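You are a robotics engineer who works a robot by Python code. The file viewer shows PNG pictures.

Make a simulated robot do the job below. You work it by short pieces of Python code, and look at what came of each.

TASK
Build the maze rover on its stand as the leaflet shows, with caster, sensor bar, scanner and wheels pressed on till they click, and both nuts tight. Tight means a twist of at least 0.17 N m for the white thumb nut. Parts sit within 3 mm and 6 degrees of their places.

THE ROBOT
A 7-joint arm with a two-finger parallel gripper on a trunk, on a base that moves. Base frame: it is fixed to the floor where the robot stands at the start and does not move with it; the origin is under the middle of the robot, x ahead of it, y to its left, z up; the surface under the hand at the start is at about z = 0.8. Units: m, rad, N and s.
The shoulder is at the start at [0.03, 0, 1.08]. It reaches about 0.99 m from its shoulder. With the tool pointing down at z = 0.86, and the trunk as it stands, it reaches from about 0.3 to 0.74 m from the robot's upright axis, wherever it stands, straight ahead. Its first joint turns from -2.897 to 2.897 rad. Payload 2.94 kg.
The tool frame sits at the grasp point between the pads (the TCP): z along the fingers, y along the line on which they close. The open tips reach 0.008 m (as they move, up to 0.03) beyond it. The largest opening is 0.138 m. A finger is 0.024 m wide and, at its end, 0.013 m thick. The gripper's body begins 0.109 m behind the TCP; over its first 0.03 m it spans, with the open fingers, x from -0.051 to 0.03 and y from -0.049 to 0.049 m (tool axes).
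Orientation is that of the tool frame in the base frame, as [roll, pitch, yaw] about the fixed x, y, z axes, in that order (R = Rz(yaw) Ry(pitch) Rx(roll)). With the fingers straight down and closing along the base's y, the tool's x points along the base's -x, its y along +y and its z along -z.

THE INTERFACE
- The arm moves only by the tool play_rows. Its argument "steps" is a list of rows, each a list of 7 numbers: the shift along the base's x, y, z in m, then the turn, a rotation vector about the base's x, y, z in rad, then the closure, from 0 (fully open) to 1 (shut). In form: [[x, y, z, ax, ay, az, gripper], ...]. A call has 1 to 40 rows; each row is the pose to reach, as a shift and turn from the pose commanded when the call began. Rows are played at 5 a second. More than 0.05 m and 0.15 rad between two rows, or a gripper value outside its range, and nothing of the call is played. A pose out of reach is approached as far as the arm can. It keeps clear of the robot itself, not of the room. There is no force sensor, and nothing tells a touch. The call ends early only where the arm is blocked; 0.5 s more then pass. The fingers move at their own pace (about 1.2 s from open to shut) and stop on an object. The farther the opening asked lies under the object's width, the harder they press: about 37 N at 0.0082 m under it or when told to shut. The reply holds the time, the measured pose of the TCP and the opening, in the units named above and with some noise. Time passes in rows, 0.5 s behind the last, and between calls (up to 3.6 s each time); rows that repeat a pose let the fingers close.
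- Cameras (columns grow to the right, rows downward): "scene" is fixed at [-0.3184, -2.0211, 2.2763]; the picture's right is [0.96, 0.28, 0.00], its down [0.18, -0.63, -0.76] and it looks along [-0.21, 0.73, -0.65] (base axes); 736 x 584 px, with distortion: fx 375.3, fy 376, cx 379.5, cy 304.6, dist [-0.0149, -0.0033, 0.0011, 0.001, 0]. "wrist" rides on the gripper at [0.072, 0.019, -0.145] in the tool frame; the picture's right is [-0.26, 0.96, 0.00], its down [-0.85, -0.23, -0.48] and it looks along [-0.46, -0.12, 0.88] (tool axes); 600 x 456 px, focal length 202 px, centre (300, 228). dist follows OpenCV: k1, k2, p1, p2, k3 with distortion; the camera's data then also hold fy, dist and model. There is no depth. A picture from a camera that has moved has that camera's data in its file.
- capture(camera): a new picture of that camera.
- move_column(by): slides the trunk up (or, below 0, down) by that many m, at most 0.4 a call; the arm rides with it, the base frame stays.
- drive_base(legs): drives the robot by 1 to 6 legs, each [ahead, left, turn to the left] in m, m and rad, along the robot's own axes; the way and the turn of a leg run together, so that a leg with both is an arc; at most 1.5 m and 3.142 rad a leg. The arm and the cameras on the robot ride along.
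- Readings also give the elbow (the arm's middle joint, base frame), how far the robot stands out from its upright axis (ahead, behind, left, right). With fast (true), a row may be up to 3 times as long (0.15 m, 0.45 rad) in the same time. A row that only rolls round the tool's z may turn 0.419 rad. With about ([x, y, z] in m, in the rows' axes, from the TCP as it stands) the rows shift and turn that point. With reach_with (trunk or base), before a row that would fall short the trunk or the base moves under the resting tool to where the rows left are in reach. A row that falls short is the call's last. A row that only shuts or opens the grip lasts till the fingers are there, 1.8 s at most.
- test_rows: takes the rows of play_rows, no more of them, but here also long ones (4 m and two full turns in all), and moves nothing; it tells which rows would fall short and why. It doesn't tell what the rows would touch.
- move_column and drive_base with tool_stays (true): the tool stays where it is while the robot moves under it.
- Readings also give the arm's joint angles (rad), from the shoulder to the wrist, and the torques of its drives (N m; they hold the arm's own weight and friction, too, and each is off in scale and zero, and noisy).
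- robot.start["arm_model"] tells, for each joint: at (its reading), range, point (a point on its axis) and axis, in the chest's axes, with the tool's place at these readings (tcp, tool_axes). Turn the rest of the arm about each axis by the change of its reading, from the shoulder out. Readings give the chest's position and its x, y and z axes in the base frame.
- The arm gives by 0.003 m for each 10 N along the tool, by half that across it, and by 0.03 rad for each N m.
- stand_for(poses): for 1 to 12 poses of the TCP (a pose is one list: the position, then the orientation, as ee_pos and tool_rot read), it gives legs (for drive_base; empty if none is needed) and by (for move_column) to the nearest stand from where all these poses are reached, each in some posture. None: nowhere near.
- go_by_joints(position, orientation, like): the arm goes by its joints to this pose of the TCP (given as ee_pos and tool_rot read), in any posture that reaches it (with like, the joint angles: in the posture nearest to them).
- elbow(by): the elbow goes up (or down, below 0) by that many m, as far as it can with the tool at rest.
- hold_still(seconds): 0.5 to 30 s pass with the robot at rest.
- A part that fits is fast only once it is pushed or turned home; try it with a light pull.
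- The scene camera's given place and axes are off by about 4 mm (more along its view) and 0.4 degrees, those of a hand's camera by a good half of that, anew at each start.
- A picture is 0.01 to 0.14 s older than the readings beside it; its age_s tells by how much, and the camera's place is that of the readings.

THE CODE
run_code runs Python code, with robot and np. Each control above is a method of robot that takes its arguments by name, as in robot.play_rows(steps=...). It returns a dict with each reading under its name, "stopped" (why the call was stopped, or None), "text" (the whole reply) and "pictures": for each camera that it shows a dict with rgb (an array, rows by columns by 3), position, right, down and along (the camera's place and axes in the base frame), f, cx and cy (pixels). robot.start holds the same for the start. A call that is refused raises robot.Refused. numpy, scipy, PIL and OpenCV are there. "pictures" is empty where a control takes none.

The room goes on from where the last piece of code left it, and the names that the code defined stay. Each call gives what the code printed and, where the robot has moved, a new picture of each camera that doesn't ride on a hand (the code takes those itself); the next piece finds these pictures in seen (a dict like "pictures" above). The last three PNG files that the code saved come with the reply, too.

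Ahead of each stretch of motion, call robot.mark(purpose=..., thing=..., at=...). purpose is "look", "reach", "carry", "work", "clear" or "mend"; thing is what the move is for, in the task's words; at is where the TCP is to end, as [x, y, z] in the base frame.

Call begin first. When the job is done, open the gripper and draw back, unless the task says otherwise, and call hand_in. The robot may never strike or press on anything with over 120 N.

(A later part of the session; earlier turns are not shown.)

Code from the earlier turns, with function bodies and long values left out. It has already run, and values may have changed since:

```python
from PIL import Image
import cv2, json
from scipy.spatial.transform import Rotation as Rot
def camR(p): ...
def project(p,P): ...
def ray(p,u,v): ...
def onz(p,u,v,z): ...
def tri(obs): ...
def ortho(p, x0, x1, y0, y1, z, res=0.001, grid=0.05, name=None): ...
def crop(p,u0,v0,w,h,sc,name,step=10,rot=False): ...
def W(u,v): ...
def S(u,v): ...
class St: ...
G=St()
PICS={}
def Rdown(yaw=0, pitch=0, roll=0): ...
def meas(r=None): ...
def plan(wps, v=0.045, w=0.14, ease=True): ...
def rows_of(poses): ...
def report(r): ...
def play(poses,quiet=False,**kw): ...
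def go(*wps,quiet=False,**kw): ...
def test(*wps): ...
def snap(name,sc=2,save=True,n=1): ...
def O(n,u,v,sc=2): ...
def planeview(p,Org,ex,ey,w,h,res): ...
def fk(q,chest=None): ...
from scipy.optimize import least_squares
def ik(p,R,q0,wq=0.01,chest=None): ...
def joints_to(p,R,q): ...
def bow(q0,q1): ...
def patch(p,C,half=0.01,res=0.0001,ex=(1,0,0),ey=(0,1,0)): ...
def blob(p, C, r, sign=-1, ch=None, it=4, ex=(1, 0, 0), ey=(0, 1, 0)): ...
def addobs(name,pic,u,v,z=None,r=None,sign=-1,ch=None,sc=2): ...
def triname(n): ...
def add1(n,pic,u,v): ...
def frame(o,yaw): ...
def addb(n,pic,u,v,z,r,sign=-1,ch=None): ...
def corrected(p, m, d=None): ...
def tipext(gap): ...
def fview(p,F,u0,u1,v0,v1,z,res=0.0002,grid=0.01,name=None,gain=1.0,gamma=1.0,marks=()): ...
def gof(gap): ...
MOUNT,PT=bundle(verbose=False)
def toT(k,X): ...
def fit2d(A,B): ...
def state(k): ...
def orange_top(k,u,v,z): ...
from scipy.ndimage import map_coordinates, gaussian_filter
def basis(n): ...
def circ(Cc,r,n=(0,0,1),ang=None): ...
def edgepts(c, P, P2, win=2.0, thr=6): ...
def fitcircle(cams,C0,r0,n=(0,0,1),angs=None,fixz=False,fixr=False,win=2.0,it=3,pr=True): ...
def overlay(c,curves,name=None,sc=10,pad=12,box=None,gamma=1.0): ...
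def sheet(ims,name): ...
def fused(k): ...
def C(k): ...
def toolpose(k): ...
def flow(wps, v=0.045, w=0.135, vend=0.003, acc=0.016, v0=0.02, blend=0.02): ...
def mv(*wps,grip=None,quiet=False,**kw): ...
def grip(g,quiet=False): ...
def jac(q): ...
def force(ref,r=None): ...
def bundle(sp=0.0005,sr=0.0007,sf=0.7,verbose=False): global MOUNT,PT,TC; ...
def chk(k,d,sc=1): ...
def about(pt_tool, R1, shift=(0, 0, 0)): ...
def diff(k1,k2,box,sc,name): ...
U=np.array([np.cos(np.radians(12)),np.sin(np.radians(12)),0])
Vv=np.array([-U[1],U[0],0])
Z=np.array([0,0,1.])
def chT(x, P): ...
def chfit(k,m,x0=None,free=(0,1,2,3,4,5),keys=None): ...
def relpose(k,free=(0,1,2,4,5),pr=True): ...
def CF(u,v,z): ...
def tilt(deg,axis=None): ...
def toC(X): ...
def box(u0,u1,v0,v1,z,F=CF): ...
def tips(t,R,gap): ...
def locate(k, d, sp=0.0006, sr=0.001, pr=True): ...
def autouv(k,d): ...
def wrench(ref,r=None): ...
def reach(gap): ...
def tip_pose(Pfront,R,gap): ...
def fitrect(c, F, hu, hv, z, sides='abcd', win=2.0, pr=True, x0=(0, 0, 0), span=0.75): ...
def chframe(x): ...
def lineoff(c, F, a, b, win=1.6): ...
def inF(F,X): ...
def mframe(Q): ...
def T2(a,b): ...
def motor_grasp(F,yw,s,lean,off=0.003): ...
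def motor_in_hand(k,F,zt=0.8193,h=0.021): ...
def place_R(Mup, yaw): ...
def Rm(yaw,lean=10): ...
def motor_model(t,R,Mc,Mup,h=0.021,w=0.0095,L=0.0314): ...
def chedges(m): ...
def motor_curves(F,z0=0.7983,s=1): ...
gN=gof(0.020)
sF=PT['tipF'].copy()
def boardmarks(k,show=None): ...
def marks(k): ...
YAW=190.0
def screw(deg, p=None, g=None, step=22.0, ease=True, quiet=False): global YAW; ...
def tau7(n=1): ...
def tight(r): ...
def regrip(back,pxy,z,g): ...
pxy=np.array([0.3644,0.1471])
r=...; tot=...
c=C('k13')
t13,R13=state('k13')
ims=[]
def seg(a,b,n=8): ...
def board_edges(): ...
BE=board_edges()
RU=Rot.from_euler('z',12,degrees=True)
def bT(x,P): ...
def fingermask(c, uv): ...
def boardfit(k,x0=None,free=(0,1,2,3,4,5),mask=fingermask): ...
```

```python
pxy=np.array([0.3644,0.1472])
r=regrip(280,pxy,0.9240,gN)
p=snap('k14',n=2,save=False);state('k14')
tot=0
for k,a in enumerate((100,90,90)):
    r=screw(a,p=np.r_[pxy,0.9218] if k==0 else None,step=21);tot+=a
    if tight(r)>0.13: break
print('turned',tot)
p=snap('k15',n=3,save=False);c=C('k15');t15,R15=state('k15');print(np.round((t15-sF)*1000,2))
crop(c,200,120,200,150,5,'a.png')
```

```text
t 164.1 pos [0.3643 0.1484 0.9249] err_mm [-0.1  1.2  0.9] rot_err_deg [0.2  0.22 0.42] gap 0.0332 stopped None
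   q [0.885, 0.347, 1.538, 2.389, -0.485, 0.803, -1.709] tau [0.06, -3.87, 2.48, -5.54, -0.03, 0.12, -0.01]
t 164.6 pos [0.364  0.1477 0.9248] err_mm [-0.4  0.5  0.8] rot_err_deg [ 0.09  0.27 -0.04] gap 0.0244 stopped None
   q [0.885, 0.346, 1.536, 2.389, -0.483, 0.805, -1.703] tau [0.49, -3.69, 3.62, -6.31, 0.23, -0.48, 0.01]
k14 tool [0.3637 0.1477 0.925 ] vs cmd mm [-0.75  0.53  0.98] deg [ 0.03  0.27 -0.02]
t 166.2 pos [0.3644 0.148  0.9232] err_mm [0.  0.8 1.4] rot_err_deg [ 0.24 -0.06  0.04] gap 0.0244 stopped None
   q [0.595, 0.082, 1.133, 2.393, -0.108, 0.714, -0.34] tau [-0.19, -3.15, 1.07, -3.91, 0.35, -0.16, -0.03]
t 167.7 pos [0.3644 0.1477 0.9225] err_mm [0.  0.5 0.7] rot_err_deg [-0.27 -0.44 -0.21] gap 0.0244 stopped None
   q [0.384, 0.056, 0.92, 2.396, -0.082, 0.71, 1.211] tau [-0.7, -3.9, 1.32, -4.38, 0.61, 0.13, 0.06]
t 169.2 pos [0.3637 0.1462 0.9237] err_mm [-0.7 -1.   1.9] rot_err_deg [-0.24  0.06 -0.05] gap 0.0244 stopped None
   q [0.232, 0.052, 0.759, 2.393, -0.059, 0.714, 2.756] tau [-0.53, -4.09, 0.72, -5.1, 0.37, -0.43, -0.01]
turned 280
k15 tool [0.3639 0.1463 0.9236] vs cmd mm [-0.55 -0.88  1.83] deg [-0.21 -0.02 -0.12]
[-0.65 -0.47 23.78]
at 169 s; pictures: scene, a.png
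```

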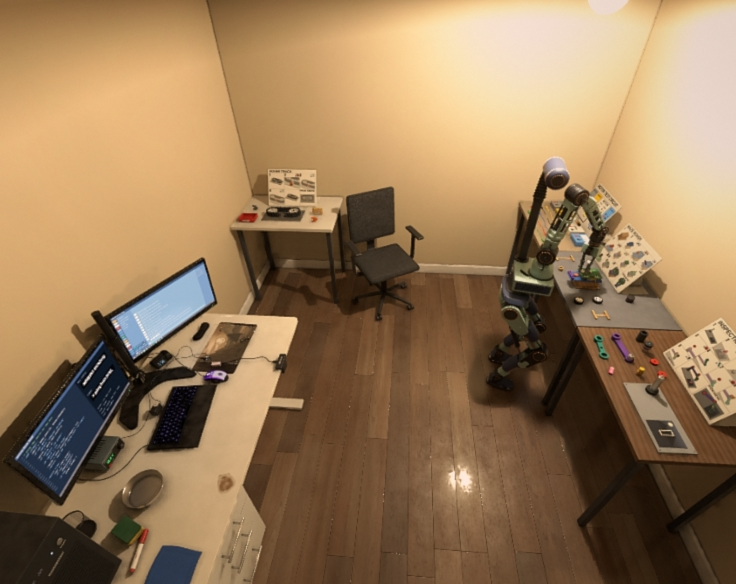

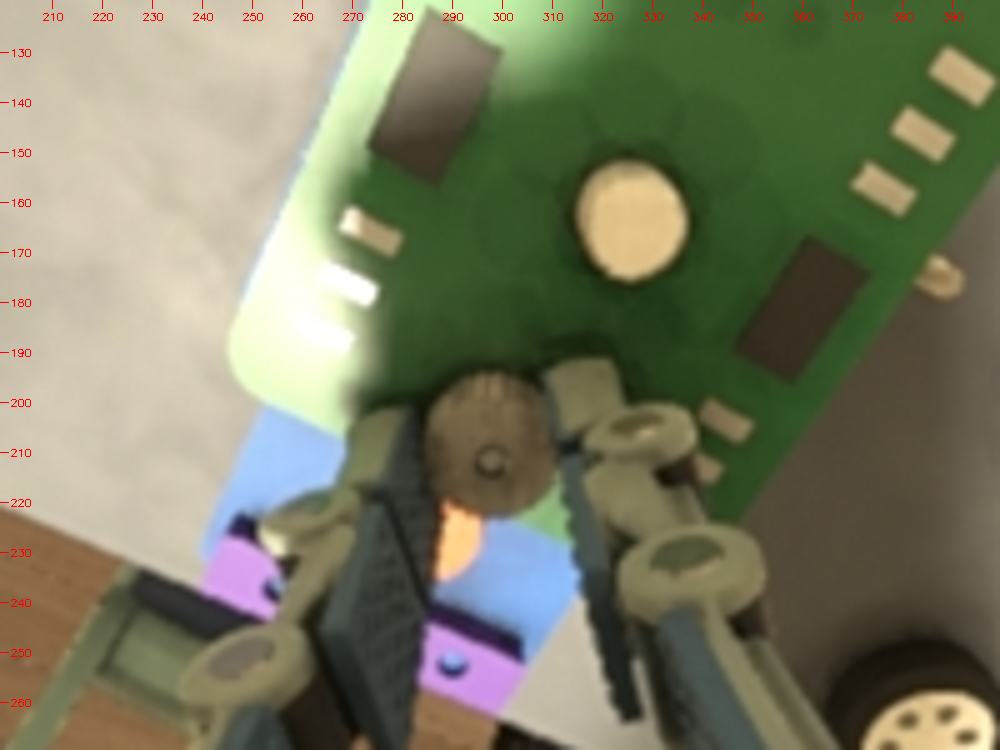

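```python
ims=[]
for k in('k8','k11','k12','k13','k14','k15'):
    a=PICS[k]['rgb'][190:230,278:318].astype(float);m=np.median(a[14:30,12:28]);a=np.clip((a-m)*2.2+128,0,255).astype(np.uint8)
    ims.append(np.array(Image.fromarray(a).resize((440,440),Image.BICUBIC)))
Image.fromarray(np.vstack([np.hstack(ims[0::2]),np.hstack(ims[1::2])])).save('a.png')
diff('k13','k15',(220,110,200,160),5,'b.png')
```

```text
at 169 s; pictures: a.png, b.png
```

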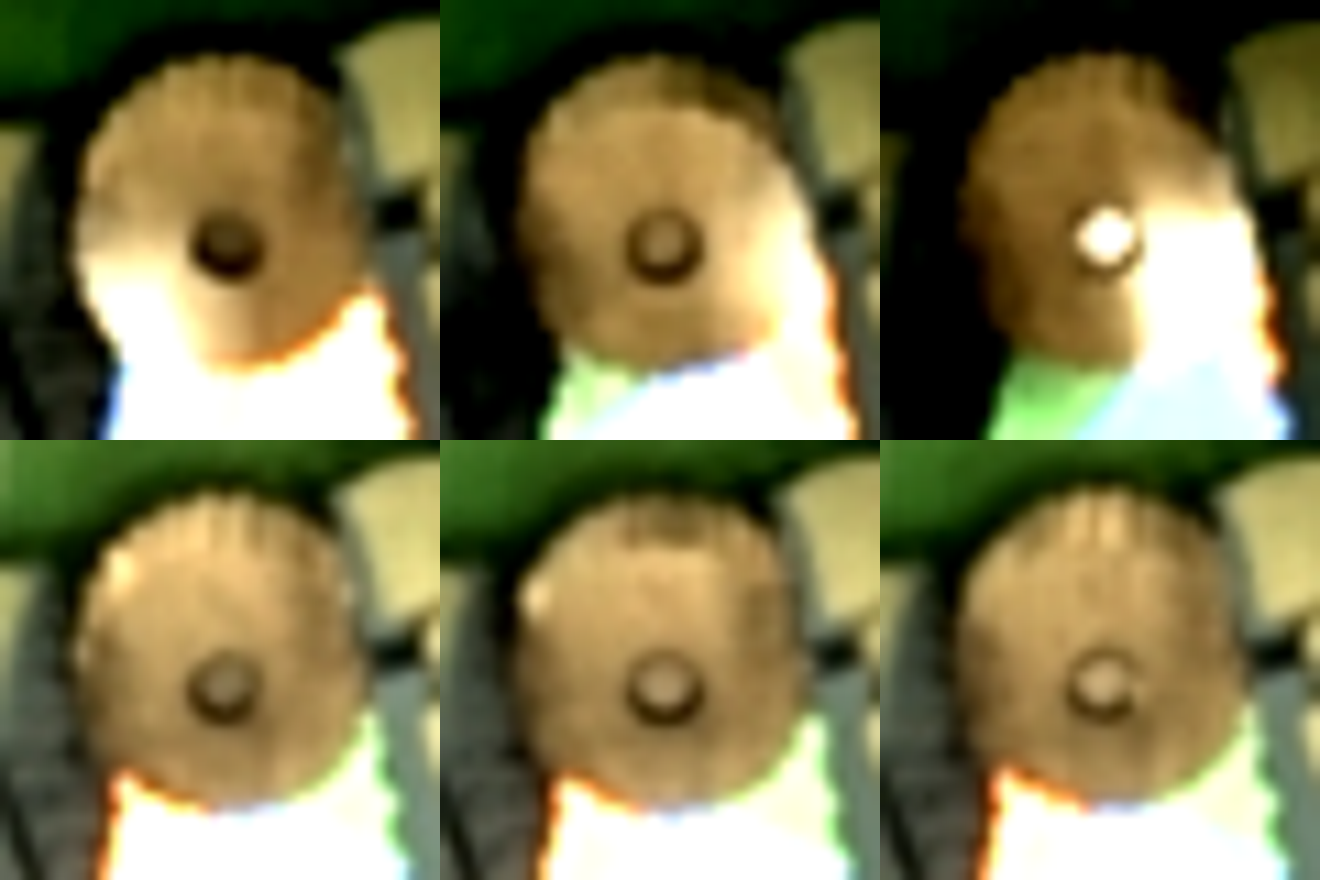

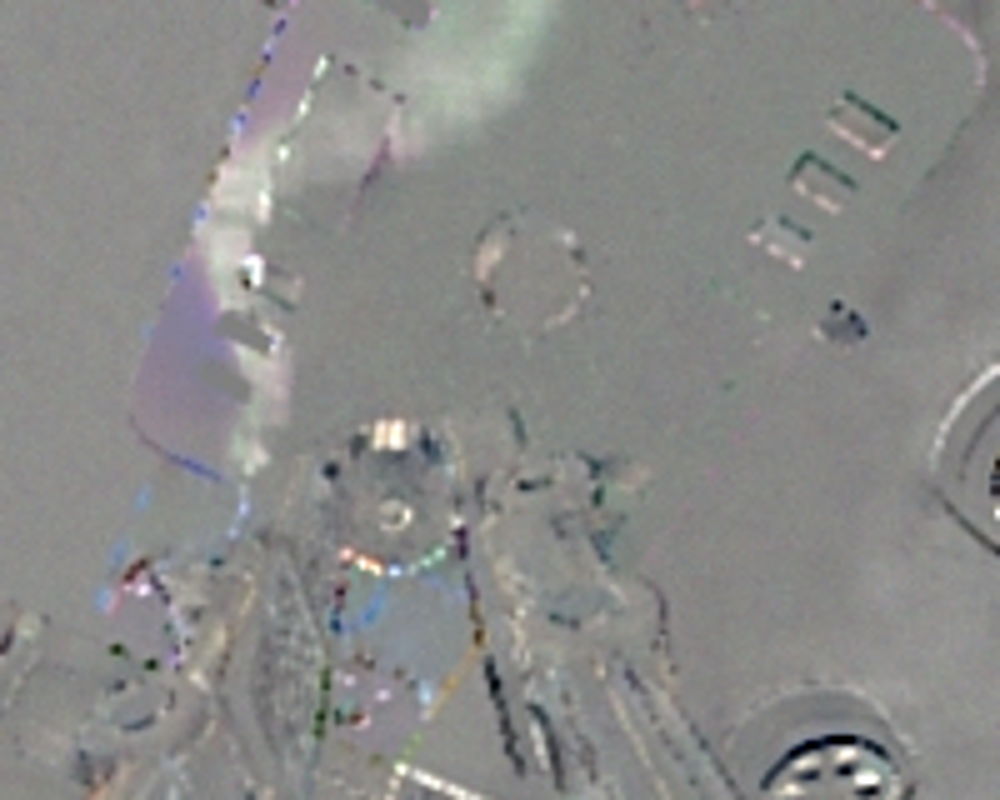

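```python
r=regrip(280,pxy,0.9232,gN)
p=snap('k16',n=2,save=False);state('k16')
tot=0
for k,a in enumerate((100,90,90)):
    r=screw(a,p=np.r_[pxy,0.9216] if k==0 else None,step=21);tot+=a
    snap('k17_%d'%k,n=2,save=False)
    if tight(r)>0.13: break
print('turned',tot)
p=snap('k17',n=3,save=False);c=C('k17');t17,R17=state('k17');print(np.round((t17-sF)*1000,2))
def nutsheet(keys,name='a.png'):
    ims=[]
    for k in keys:
        a=PICS[k]['rgb'][190:230,278:318].astype(float);m=np.median(a[14:30,12:28]);a=np.clip((a-m)*1.6+128,0,255).astype(np.uint8)
        ims.append(np.array(Image.fromarray(a).resize((360,360),Image.BICUBIC)))
    Image.fromarray(np.hstack(ims)).save(name)
nutsheet(['k16']+['k17_%d'%i for i in range(k+1)])
crop(c,200,120,200,150,5,'b.png')
```

```text
t 172.9 pos [0.3638 0.1478 0.9224] err_mm [-0.6  0.6 -0.8] rot_err_deg [0.23 0.15 0.25] gap 0.033 stopped None
   q [0.869, 0.269, 1.484, 2.393, -0.386, 0.763, -1.812] tau [0.03, -2.97, 1.75, -5.79, -0.01, 0.12, -0.03]
t 173.6 pos [0.3639 0.1478 0.9224] err_mm [-0.5  0.6 -0.8] rot_err_deg [0.23 0.15 0.25] gap 0.0247 stopped None
   q [0.871, 0.269, 1.484, 2.393, -0.386, 0.763, -1.813] tau [0.96, -2.92, 2.09, -5.68, 0.02, 0.08, -0.09]
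k16 tool [0.3644 0.1477 0.9227] vs cmd mm [ 0.03  0.52 -0.5 ] deg [0.24 0.17 0.27]
t 175.2 pos [0.3638 0.148  0.922 ] err_mm [-0.6  0.8  0.4] rot_err_deg [ 0.12 -0.13 -0.02] gap 0.0247 stopped None
   q [0.538, 0.073, 1.075, 2.398, -0.098, 0.709, -0.349] tau [-0.11, -2.83, 1.21, -4.23, 0.66, 0.2, 0.01]
t 176.7 pos [0.3636 0.1466 0.9216] err_mm [-0.8 -0.6  0. ] rot_err_deg [-0.25 -0.1   0.19] gap 0.0247 stopped None
   q [0.339, 0.061, 0.873, 2.395, -0.08, 0.71, 1.203] tau [-0.12, -4.33, 0.4, -5.13, 0.32, -0.08, 0.07]
t 178.5 pos [0.3638 0.147  0.9216] err_mm [-0.6 -0.2  0. ] rot_err_deg [-0.18 -0.06  0.35] gap 0.0245 stopped None
   q [0.195, 0.054, 0.724, 2.393, -0.059, 0.71, 2.747] tau [-0.48, -5.26, 1.07, -5.88, 0.53, 0.02, 0.2]
turned 280
k17 tool [0.3638 0.1471 0.9216] vs cmd mm [-0.57 -0.11  0.04] deg [-0.17 -0.06  0.34]
[-0.67  0.3  21.79]
at 178 s; pictures: scene, a.png, b.png
```

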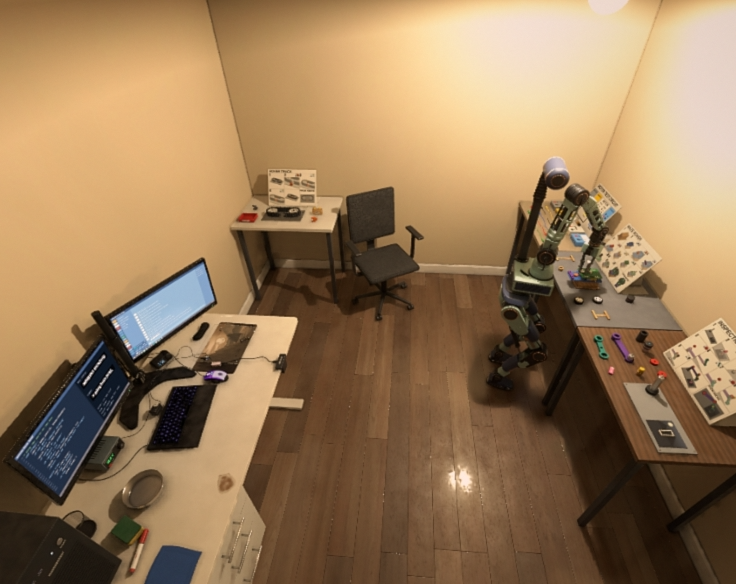

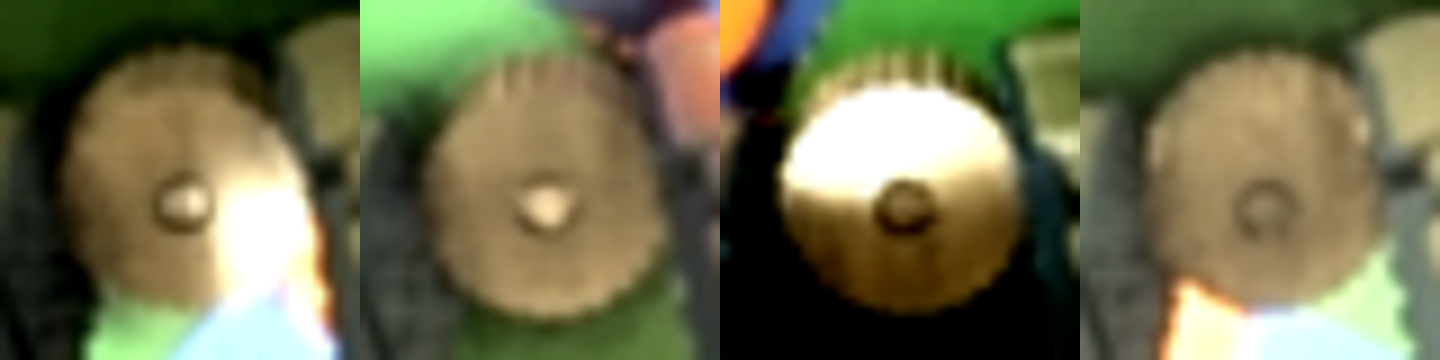

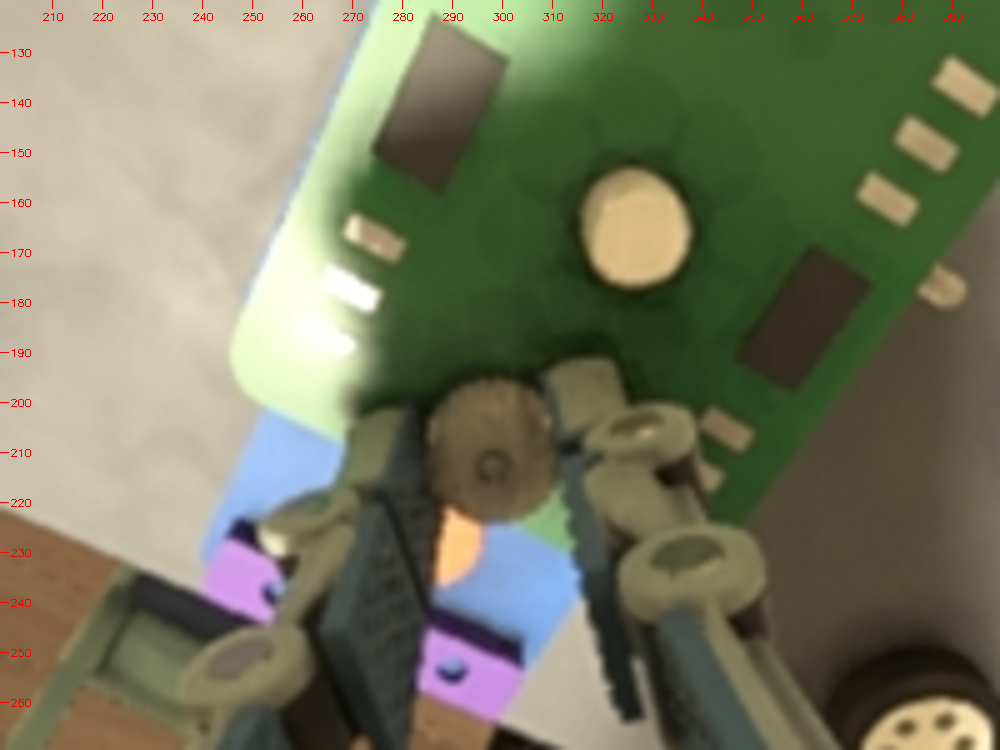

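```python
print(G.last["joints allow a turn about the tool's z of"])
gF=gof(0.015)
r=grip(gF)
p=snap('k18a',n=3,save=False)
r=screw(8)
p=snap('k18',n=3,save=False);state('k18')
nutsheet(['k17','k18a','k18'])
diff('k18a','k18',(260,170,80,70),10,'b.png')
```

```text
[0.175, -6.283]
t 179.0 pos [0.3638 0.147  0.9216] err_mm [-0.6 -0.2  0. ] rot_err_deg [-0.18 -0.06  0.23] gap 0.0245 stopped None
   q [0.195, 0.054, 0.723, 2.393, -0.059, 0.71, 2.751] tau [0.49, -5.47, 0.27, -5.78, 0.43, -0.01, 0.19]
t 179.6 pos [0.3639 0.1469 0.9216] err_mm [-0.5 -0.3  0. ] rot_err_deg [-0.18 -0.03  0.9 ] gap 0.0245 stopped None
   q [0.185, 0.054, 0.712, 2.393, -0.058, 0.71, 2.876] tau [0.36, -5.74, 0.05, -5.52, 0.43, -0.05, 0.43]
k18 tool [0.3637 0.1468 0.9218] vs cmd mm [-0.72 -0.35  0.21] deg [-0.16 -0.    0.87]
at 180 s; pictures: scene, a.png, b.png
```

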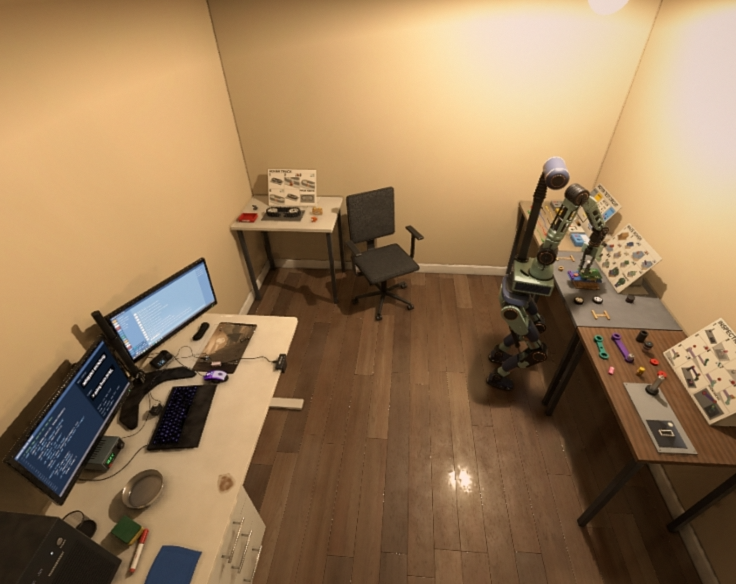

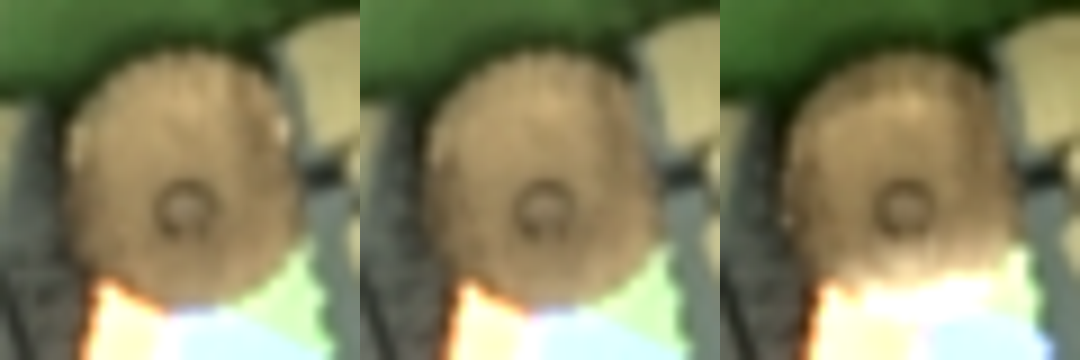

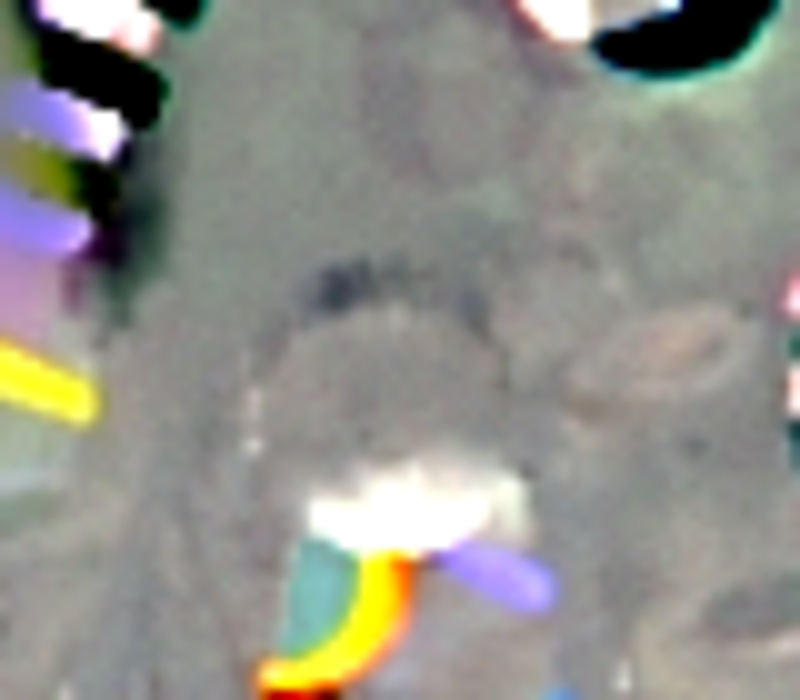

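```python
robot.mark(purpose='clear',thing='white thumb nut',at=[float(pxy[0]),float(pxy[1]),0.96])
r=grip(gof(0.036),quiet=True)
nB=PT['nutB'].copy()
mv((np.r_[pxy,0.955],Rdown(YAW+6),gof(0.040)),vend=0.018,v0=0.01,quiet=True)
p=snap('m0',n=2,save=False)
robot.mark(purpose='reach',thing='white thumb nut',at=[float(nB[0]),float(nB[1]),0.834])
r=mv((np.r_[0.385,0.23,0.975],Rdown(-55),gof(0.040)),(np.r_[nB[0]-0.012,nB[1]-0.01,0.925],Rdown(15),None),(np.r_[nB[:2],0.868],Rdown(30),None),vend=0.005,w=0.145)
p=snap('m1',n=3);c=C('m1');t1,R1=state('m1')
Cn,rn=fitcircle([c],nB,0.0125,fixz=True);print('hole',blob(c,Cn,0.0028,-1),np.round(toT('m1',Cn)*1000,2))
crop(C('m0'),200,100,200,160,5,'a.png',step=10)
overlay(c,[circ(Cn,rn)],'b.png',sc=12,pad=22)
```

```text
t 187.5 pos [0.4634 0.419  0.8673] err_mm [-0.9 -0.  -0.7] rot_err_deg [ 0.19 -0.03 -0.06] gap 0.04 stopped None
   q [-0.168, 1.07, 1.162, 1.541, -1.023, 1.225, 0.986] tau [0.79, -16.82, 7.5, -3.46, -0.03, 0.04, 0.02]
m1 tool [0.4631 0.4192 0.8682] vs cmd mm [-1.21  0.19  0.19] deg [ 0.18 -0.02 -0.07]
circle [0.4638 0.4189 0.8104] dia 0.0258 med px 0.1 n 62
hole [0.46363044 0.41874045 0.81038417] [-0.26 -0.78 57.8 ]
at 187 s; pictures: scene, m1.png, a.png, b.png
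```

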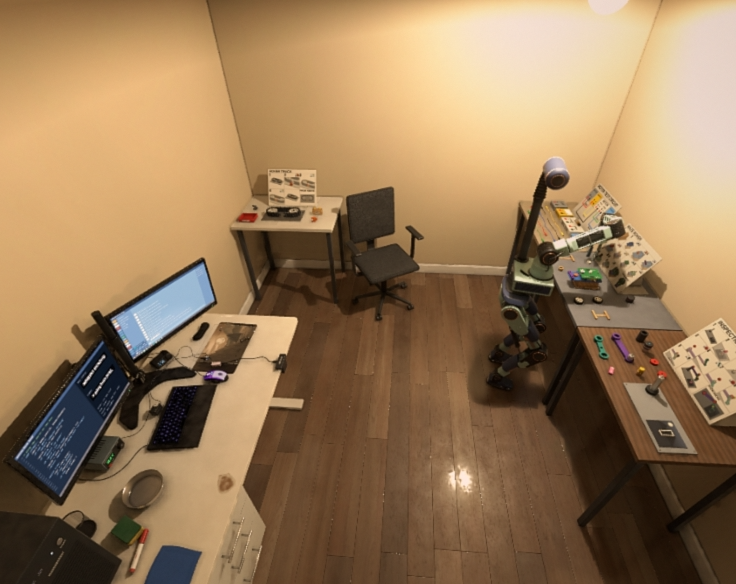

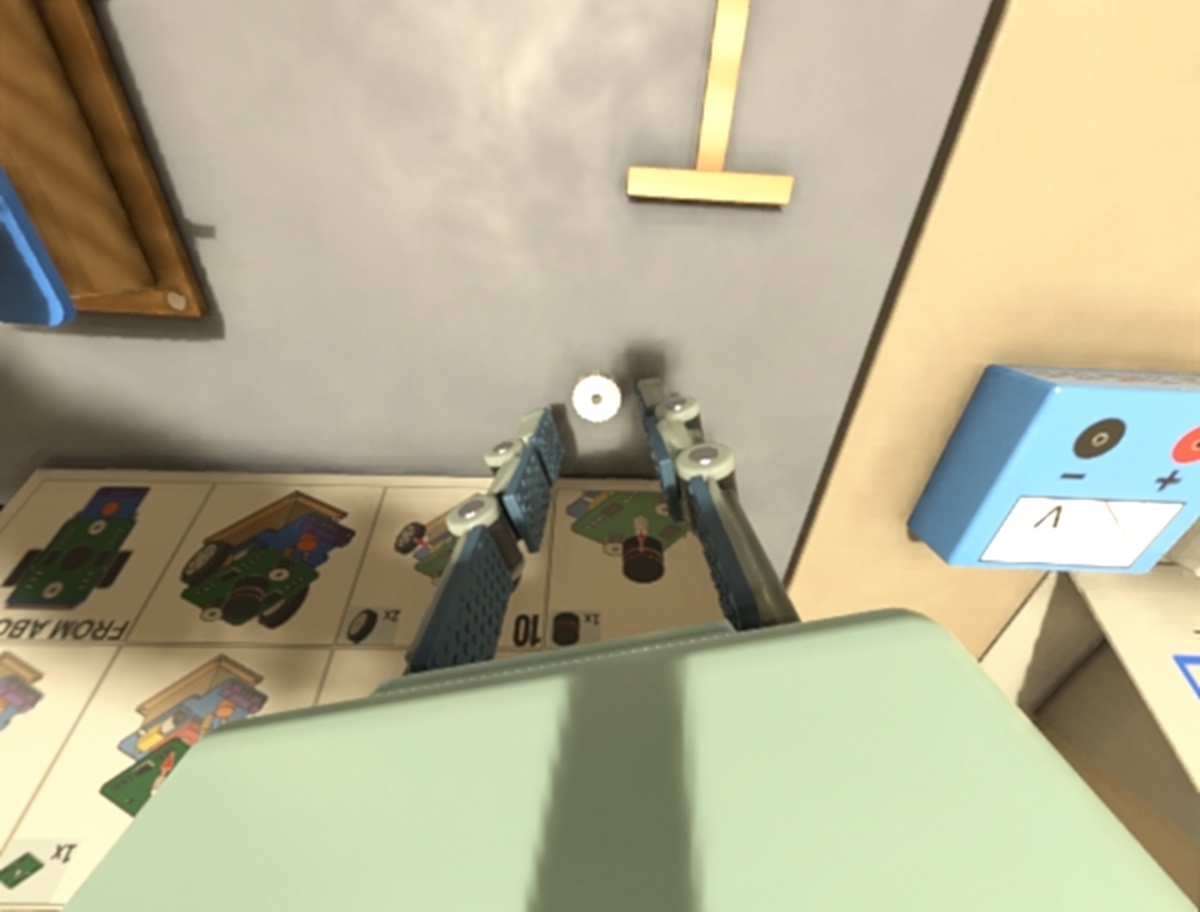

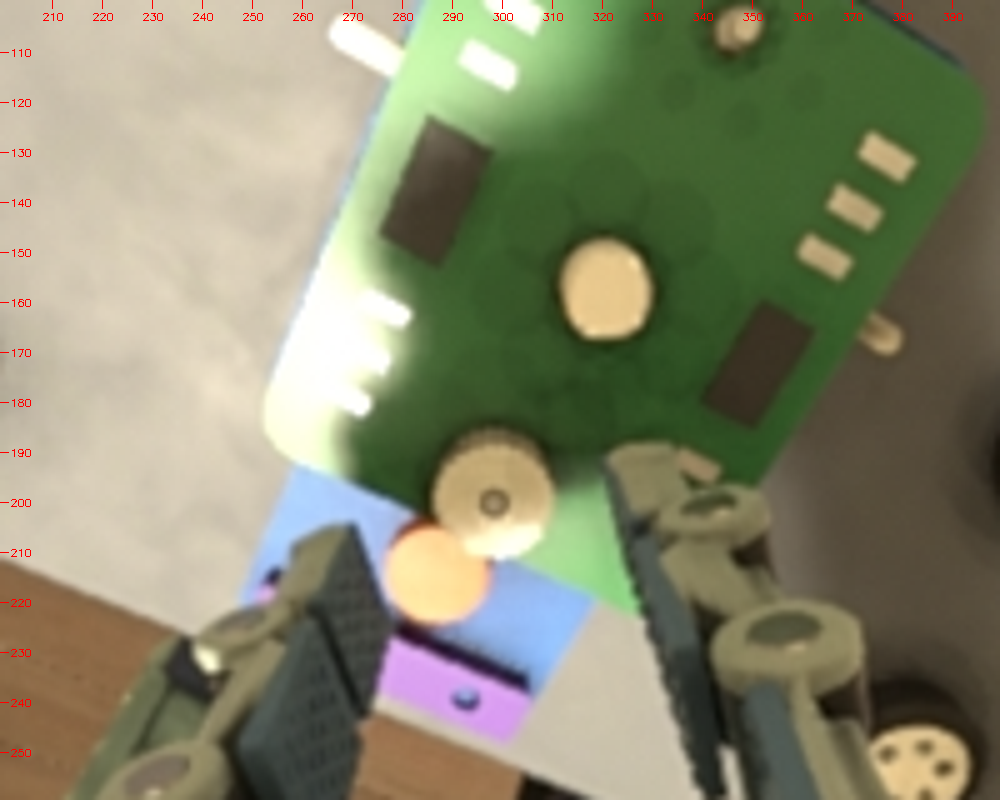

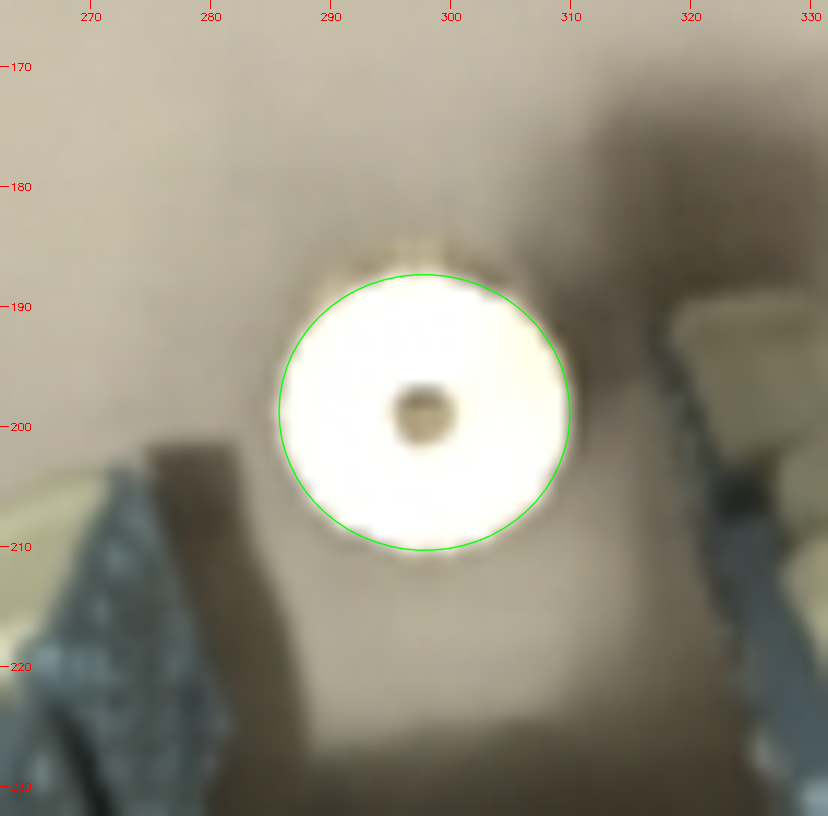

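```python
print(G.last['elbow'])
nB=np.array([0.4638,0.4189,0.8104])
mv((np.r_[nB[0]+0.0005,nB[1]-0.0001,0.8338],G.R,gof(0.036)),vend=0.002,v0=0.012,acc=0.008)
p=snap('m2',n=3,save=False);c=C('m2');t2,R2=state('m2')
Cn,rn=fitcircle([c],nB,0.0125,fixz=True);e=toT('m2',Cn);print(np.round(e*1000,2))
overlay(c,[circ(Cn,rn)],'b.png',sc=12,pad=22)
if abs(e[0])<0.0009:
    r=grip(gN);p=snap('m3',n=3,save=False);c=C('m3');t3,R3=state('m3')
    Cn,rn=fitcircle([c],nB,0.0125,fixz=True);print(np.round(toT('m3',Cn)*1000,2))
    overlay(c,[circ(Cn,rn),circ(Cn,0.003)],'c.png',sc=12,pad=22)
```

```text
[0.4129, 0.0856, 1.2377]
t 188.3 pos [0.4632 0.4185 0.8339] err_mm [-1.1 -0.3  0.1] rot_err_deg [-0.31  0.02 -0.23] gap 0.0352 stopped None
   q [-0.187, 1.122, 1.126, 1.548, -1.073, 1.187, 1.012] tau [0.69, -17.11, 7.49, -3.17, 0.01, 0.01, 0.05]
m2 tool [0.463  0.4189 0.834 ] vs cmd mm [-1.32  0.07  0.16] deg [-0.28  0.01 -0.17]
circle [0.464  0.4187 0.8104] dia 0.0254 med px 0.1 n 62
[-0.85 -0.54 23.56]
t 189.1 pos [0.4649 0.4199 0.8337] err_mm [ 0.6  1.1 -0.1] rot_err_deg [-0.26 -0.08 -0.11] gap 0.0243 stopped None
   q [-0.187, 1.122, 1.126, 1.545, -1.073, 1.189, 1.009] tau [0.67, -16.82, 7.28, -2.88, 0.06, 0.07, 0.01]
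m3 tool [0.4641 0.4201 0.8339] vs cmd mm [-0.23  1.32  0.1 ] deg [-0.26 -0.08 -0.14]
circle [0.4639 0.4197 0.8104] dia 0.0253 med px 0.11 n 62
[ 0.28 -0.16 23.5 ]
at 189 s; pictures: scene, b.png, c.png
```

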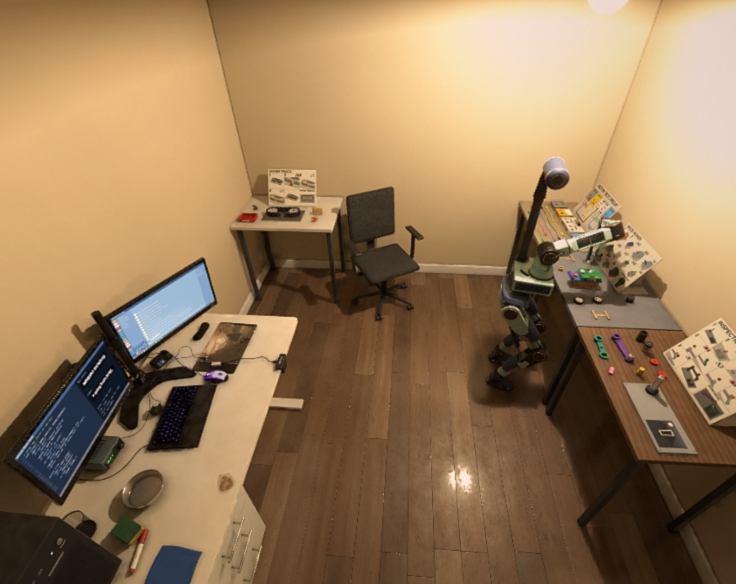

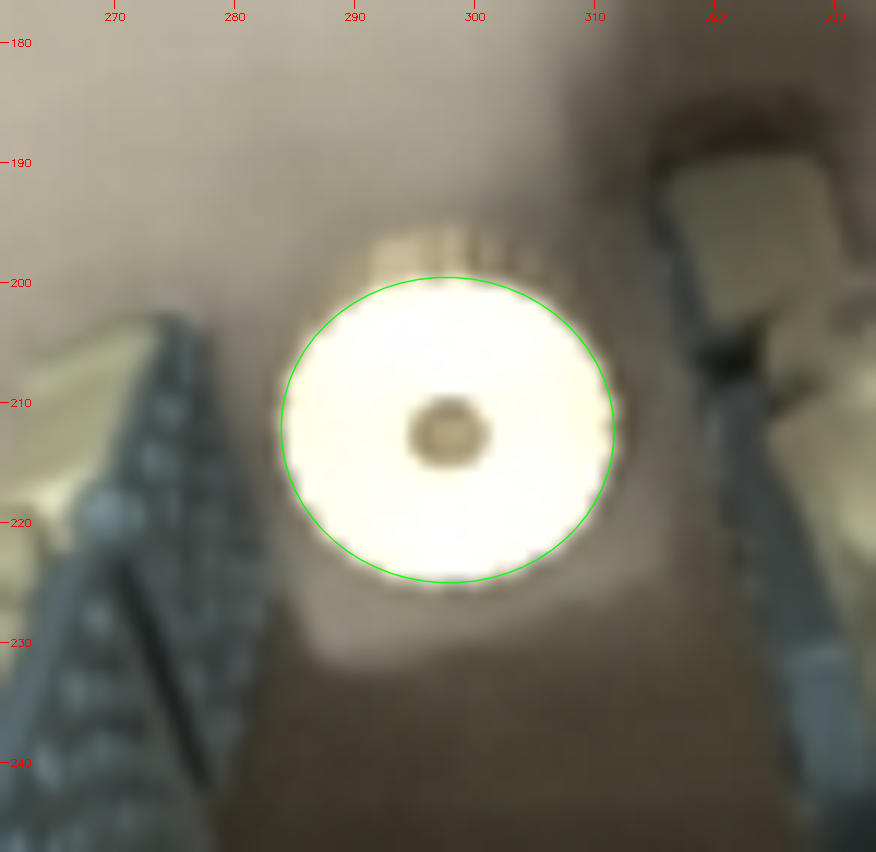

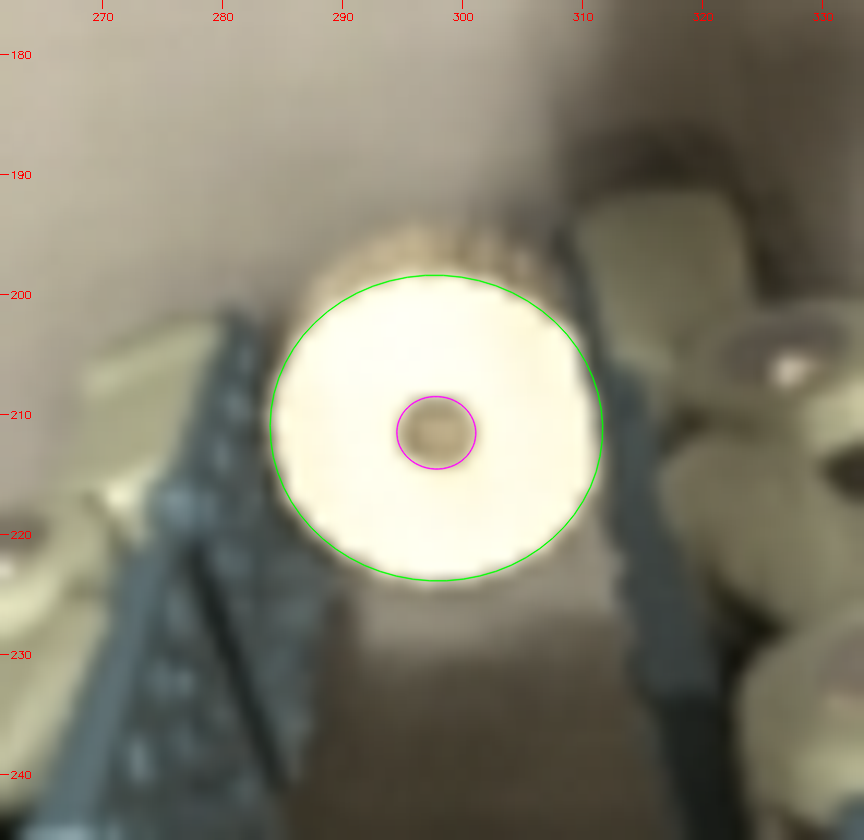

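```python
c0=C('m0');sR=blob(c0,PT['tipR']*[1,1,0]+Z*0.8995,0.0022,+1,ch=(1,0,0));print('rear stud',sR,np.round(toC(sR)*1000,2))
W=[(np.r_[nB[0]+0.0005,nB[1],0.85],Rdown(32),None,0.02),(np.r_[nB[0]-0.012,nB[1]-0.05,0.945],Rdown(70),None),(np.r_[sR[0]-0.005,sR[1]+0.04,0.98],Rdown(155),None),(np.r_[sR[:2],0.974],Rdown(178),None)]
ps=flow(W,vend=0.004,v0=0.008,w=0.145);print(len(ps));print(robot.test_rows(steps=rows_of(ps[:40]))['text'])
robot.mark(purpose='carry',thing='white thumb nut',at=[float(sR[0]),float(sR[1]),0.926])
r=play(ps)
print(G.last["joints allow a turn about the tool's z of"],r['elbow'])
p=snap('m4',n=3);c=C('m4');t4,R4=state('m4')
overlay(c,[circ(sR,0.002),circ(sR-Z*0.012,0.003),circ(t4-Z*0.0235,0.003)],'a.png',sc=16,pad=16)
```

```text
rear stud [0.45700905 0.16659316 0.8995    ] [-6.960e+00  8.600e-01  8.995e+02]
21
every row is in reach
t 193.7 pos [0.456  0.1648 0.9734] err_mm [-1.  -1.8 -0.6] rot_err_deg [ 0.16  0.22 -0.06] gap 0.0243 stopped None
   q [0.641, 1.264, 1.857, 2.053, -1.162, 1.669, -1.628] tau [0.52, -11.43, 7.91, -3.06, 0.16, 0.07, -0.02]
[5.411, -1.396] [0.3923, -0.1772, 1.1977]
m4 tool [0.4556 0.1658 0.9734] vs cmd mm [-1.37 -0.76 -0.6 ] deg [ 0.1   0.18 -0.04]
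at 194 s; pictures: scene, m4.png, a.png
```

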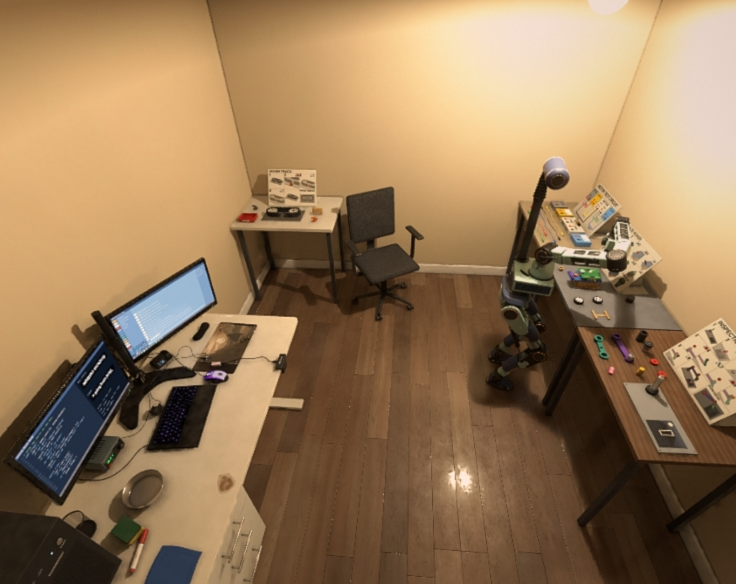

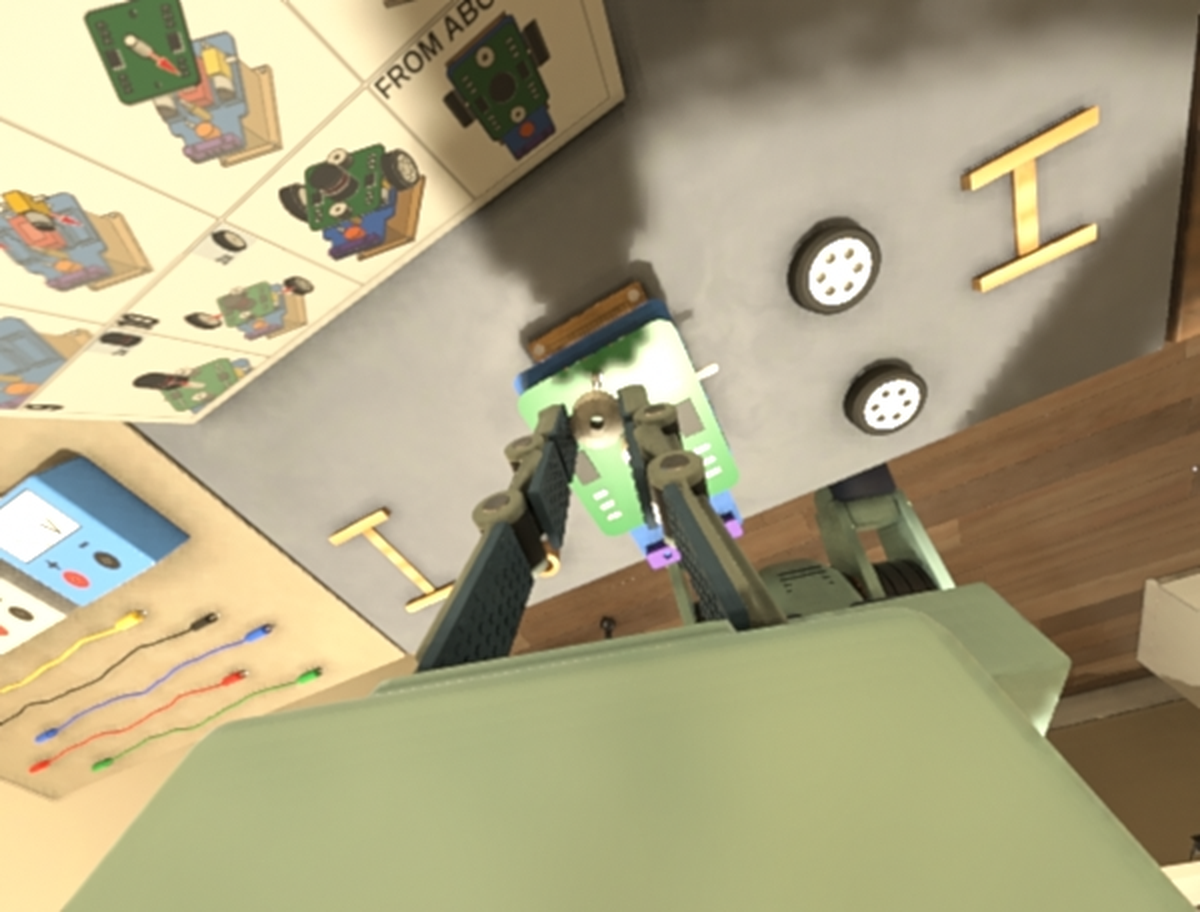

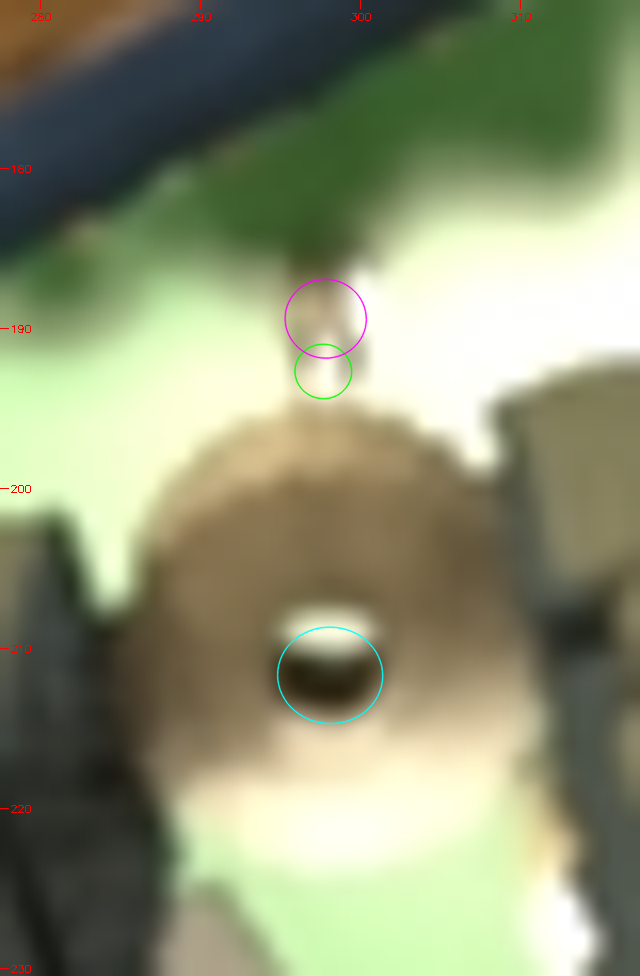

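```python
YAW=188.0
mv((np.r_[sR[0]+0.0006,sR[1],0.939],Rdown(YAW),None,0.012),vend=0.002,v0=0.008,acc=0.008)
p=snap('m5',n=3,save=False);c=C('m5');t5,R5=state('m5');print(np.round((t5-sR)*1000,2),G.last["joints allow a turn about the tool's z of"])
ims=[fview(C(k),CF,-0.06,0.04,-0.075,0.075,0.8875,res=0.0002,gamma=1.3) for k in('m4','m5')]
Image.fromarray(np.vstack(ims)).save('a.png')
from scipy.ndimage import spline_filter
def edgepts(c,P,P2,win=2.0,thr=6):
    uv=project(c,P);t=np.gradient(uv,axis=0);nn=np.stack([t[:,1],-t[:,0]],1);nn/=np.linalg.norm(nn,axis=1)[:,None]+1e-9
    s=np.arange(-win,win+.01,0.1)
    key=id(c['rgb'])
    if key not in _SP: _SP[key]=(c['rgb'],[spline_filter(c['rgb'][...,j].astype(float),3,mode='nearest') for j in range(3)])
    im=_SP[key][1]
    def samp(o):
        q=uv[:,None,:]+(s[None,:,None]+o)*nn[:,None,:]
        return np.stack([map_coordinates(im[j],[q[...,1],q[...,0]],order=3,mode='nearest',prefilter=False) for j in range(3)],-1)
    g=np.linalg.norm(samp(0.6)-samp(-0.6),axis=-1);i=g.argmax(1);gm=g.max(1)
    ok=(gm>thr)&(i>0)&(i<len(s)-1)
    return uv+s[i][:,None]*nn,nn,ok
_SP={}
for k in('m0','m4','m5'):
    x,e,n=boardfit(k,x0=np.array([-0.001,0,-0.0005,0,0,0]),free=(0,1,5));print(k,np.round(x[:3]*1000,2),np.round(np.degrees(x[5]),2),e,n,'rear hole',np.round(toC(bT(x,[0.048,0,0]))*1000,2),'tool',np.round(toC(toolpose(k)[0])*1000,2))
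```

```text
t 195.3 pos [0.4564 0.1678 0.9382] err_mm [-1.2  1.2 -0.8] rot_err_deg [-0.11  0.1  -0.09] gap 0.0243 stopped None
   q [0.628, 1.328, 1.803, 2.093, -1.243, 1.646, -1.775] tau [1.07, -12.26, 8.37, -1.94, -0.02, -0.01, 0.02]
m5 tool [0.4563 0.1676 0.938 ] vs cmd mm [-1.33  1.03 -1.05] deg [-0.11  0.1  -0.1 ]
[-0.73  1.03 38.45] [5.585, -1.222]
m0 [-1.04 -0.2  -0.5 ] -0.63 0.20600173468445643 249 rear hole [-7.050e+00 -2.300e-01  8.875e+02] tool [-102.01    1.56  954.87]
m4 [-0.34  0.39 -0.5 ] -1.07 0.10660266195193652 61 rear hole [-6.350e+00 -1.000e-02  8.875e+02] tool [-8.470e+00  4.000e-01  9.734e+02]
m5 [ 0.14  0.02 -0.5 ] -0.96 0.24934629976899256 43 rear hole [-5.870e+00 -2.900e-01  8.875e+02] tool [ -7.46   2.02 937.95]
at 195 s; pictures: scene, a.png
```

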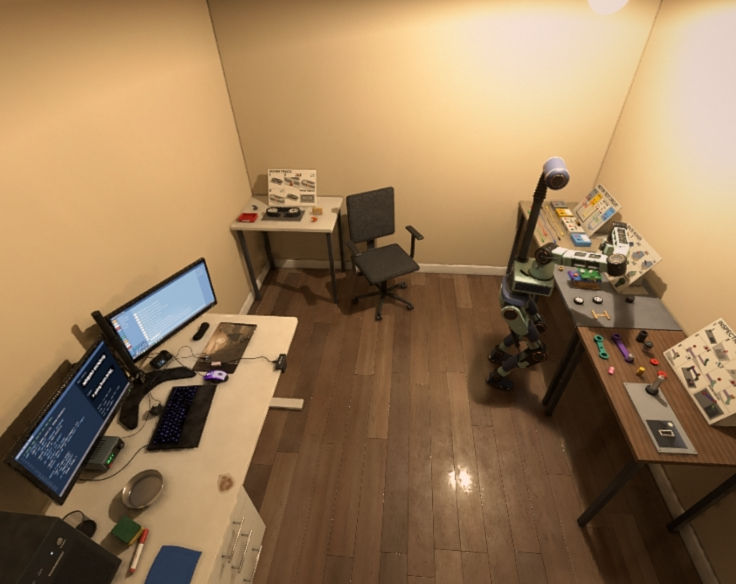

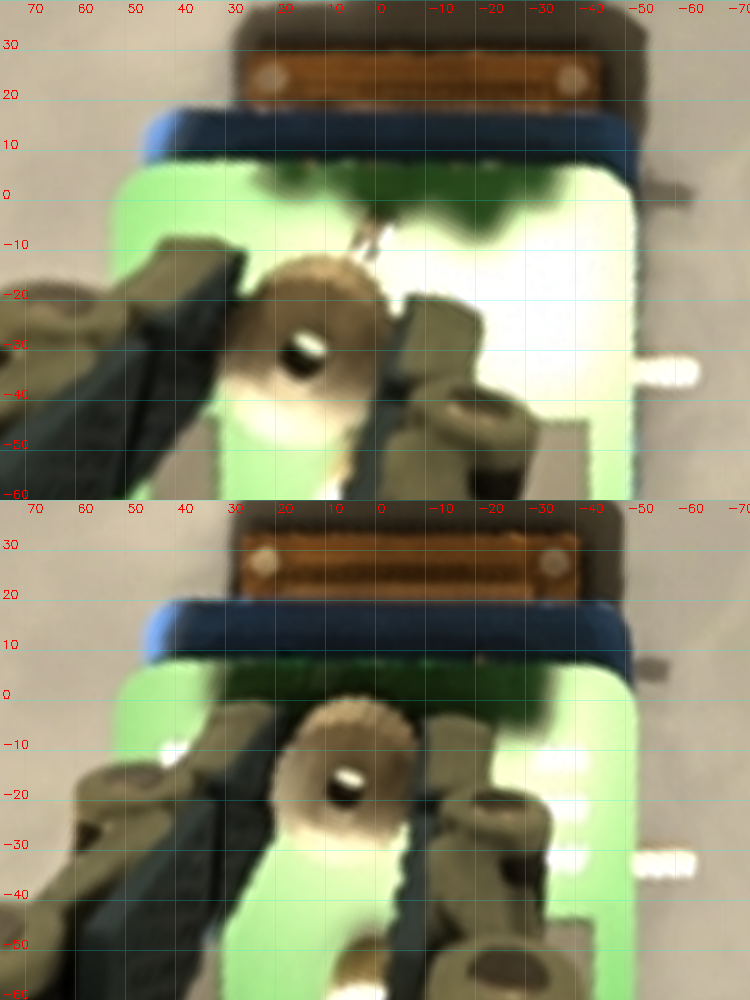

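```python
pN=G.p+U*0.0009-Vv*0.0012
mv((np.r_[pN[:2],0.9375],G.R,None,0.002),vend=0.0015,v0=0.002)
p=snap('m6',n=3,save=False);c=C('m6');t6,R6=state('m6')
for k in('m6',):
    x,e,n=boardfit(k,x0=np.array([0,0,-0.0005,0,0,-0.015]),free=(0,1,5));print(k,np.round(x[:3]*1000,2),np.round(np.degrees(x[5]),2),e,n,'rear hole',np.round(toC(bT(x,[0.048,0,0]))*1000,2),'tool',np.round(toC(toolpose(k)[0])*1000,2))
```

```text
t 195.9 pos [0.4572 0.1661 0.9366] err_mm [-1.5  0.5 -0.9] rot_err_deg [ 0.02  0.12 -0.21] gap 0.0243 stopped None
   q [0.632, 1.328, 1.801, 2.093, -1.244, 1.644, -1.777] tau [0.61, -11.91, 8.21, -1.56, -0.02, 0.01, 0.05]
m6 tool [0.4567 0.1657 0.9364] vs cmd mm [-2.02  0.13 -1.07] deg [-0.03  0.01 -0.18]
m6 [-0.65 -0.15 -0.5 ] -0.95 0.2754326983449666 37 rear hole [-6.660e+00 -4.400e-01  8.875e+02] tool [-7.4200e+00  9.0000e-02  9.3643e+02]
at 196 s; pictures: scene
```

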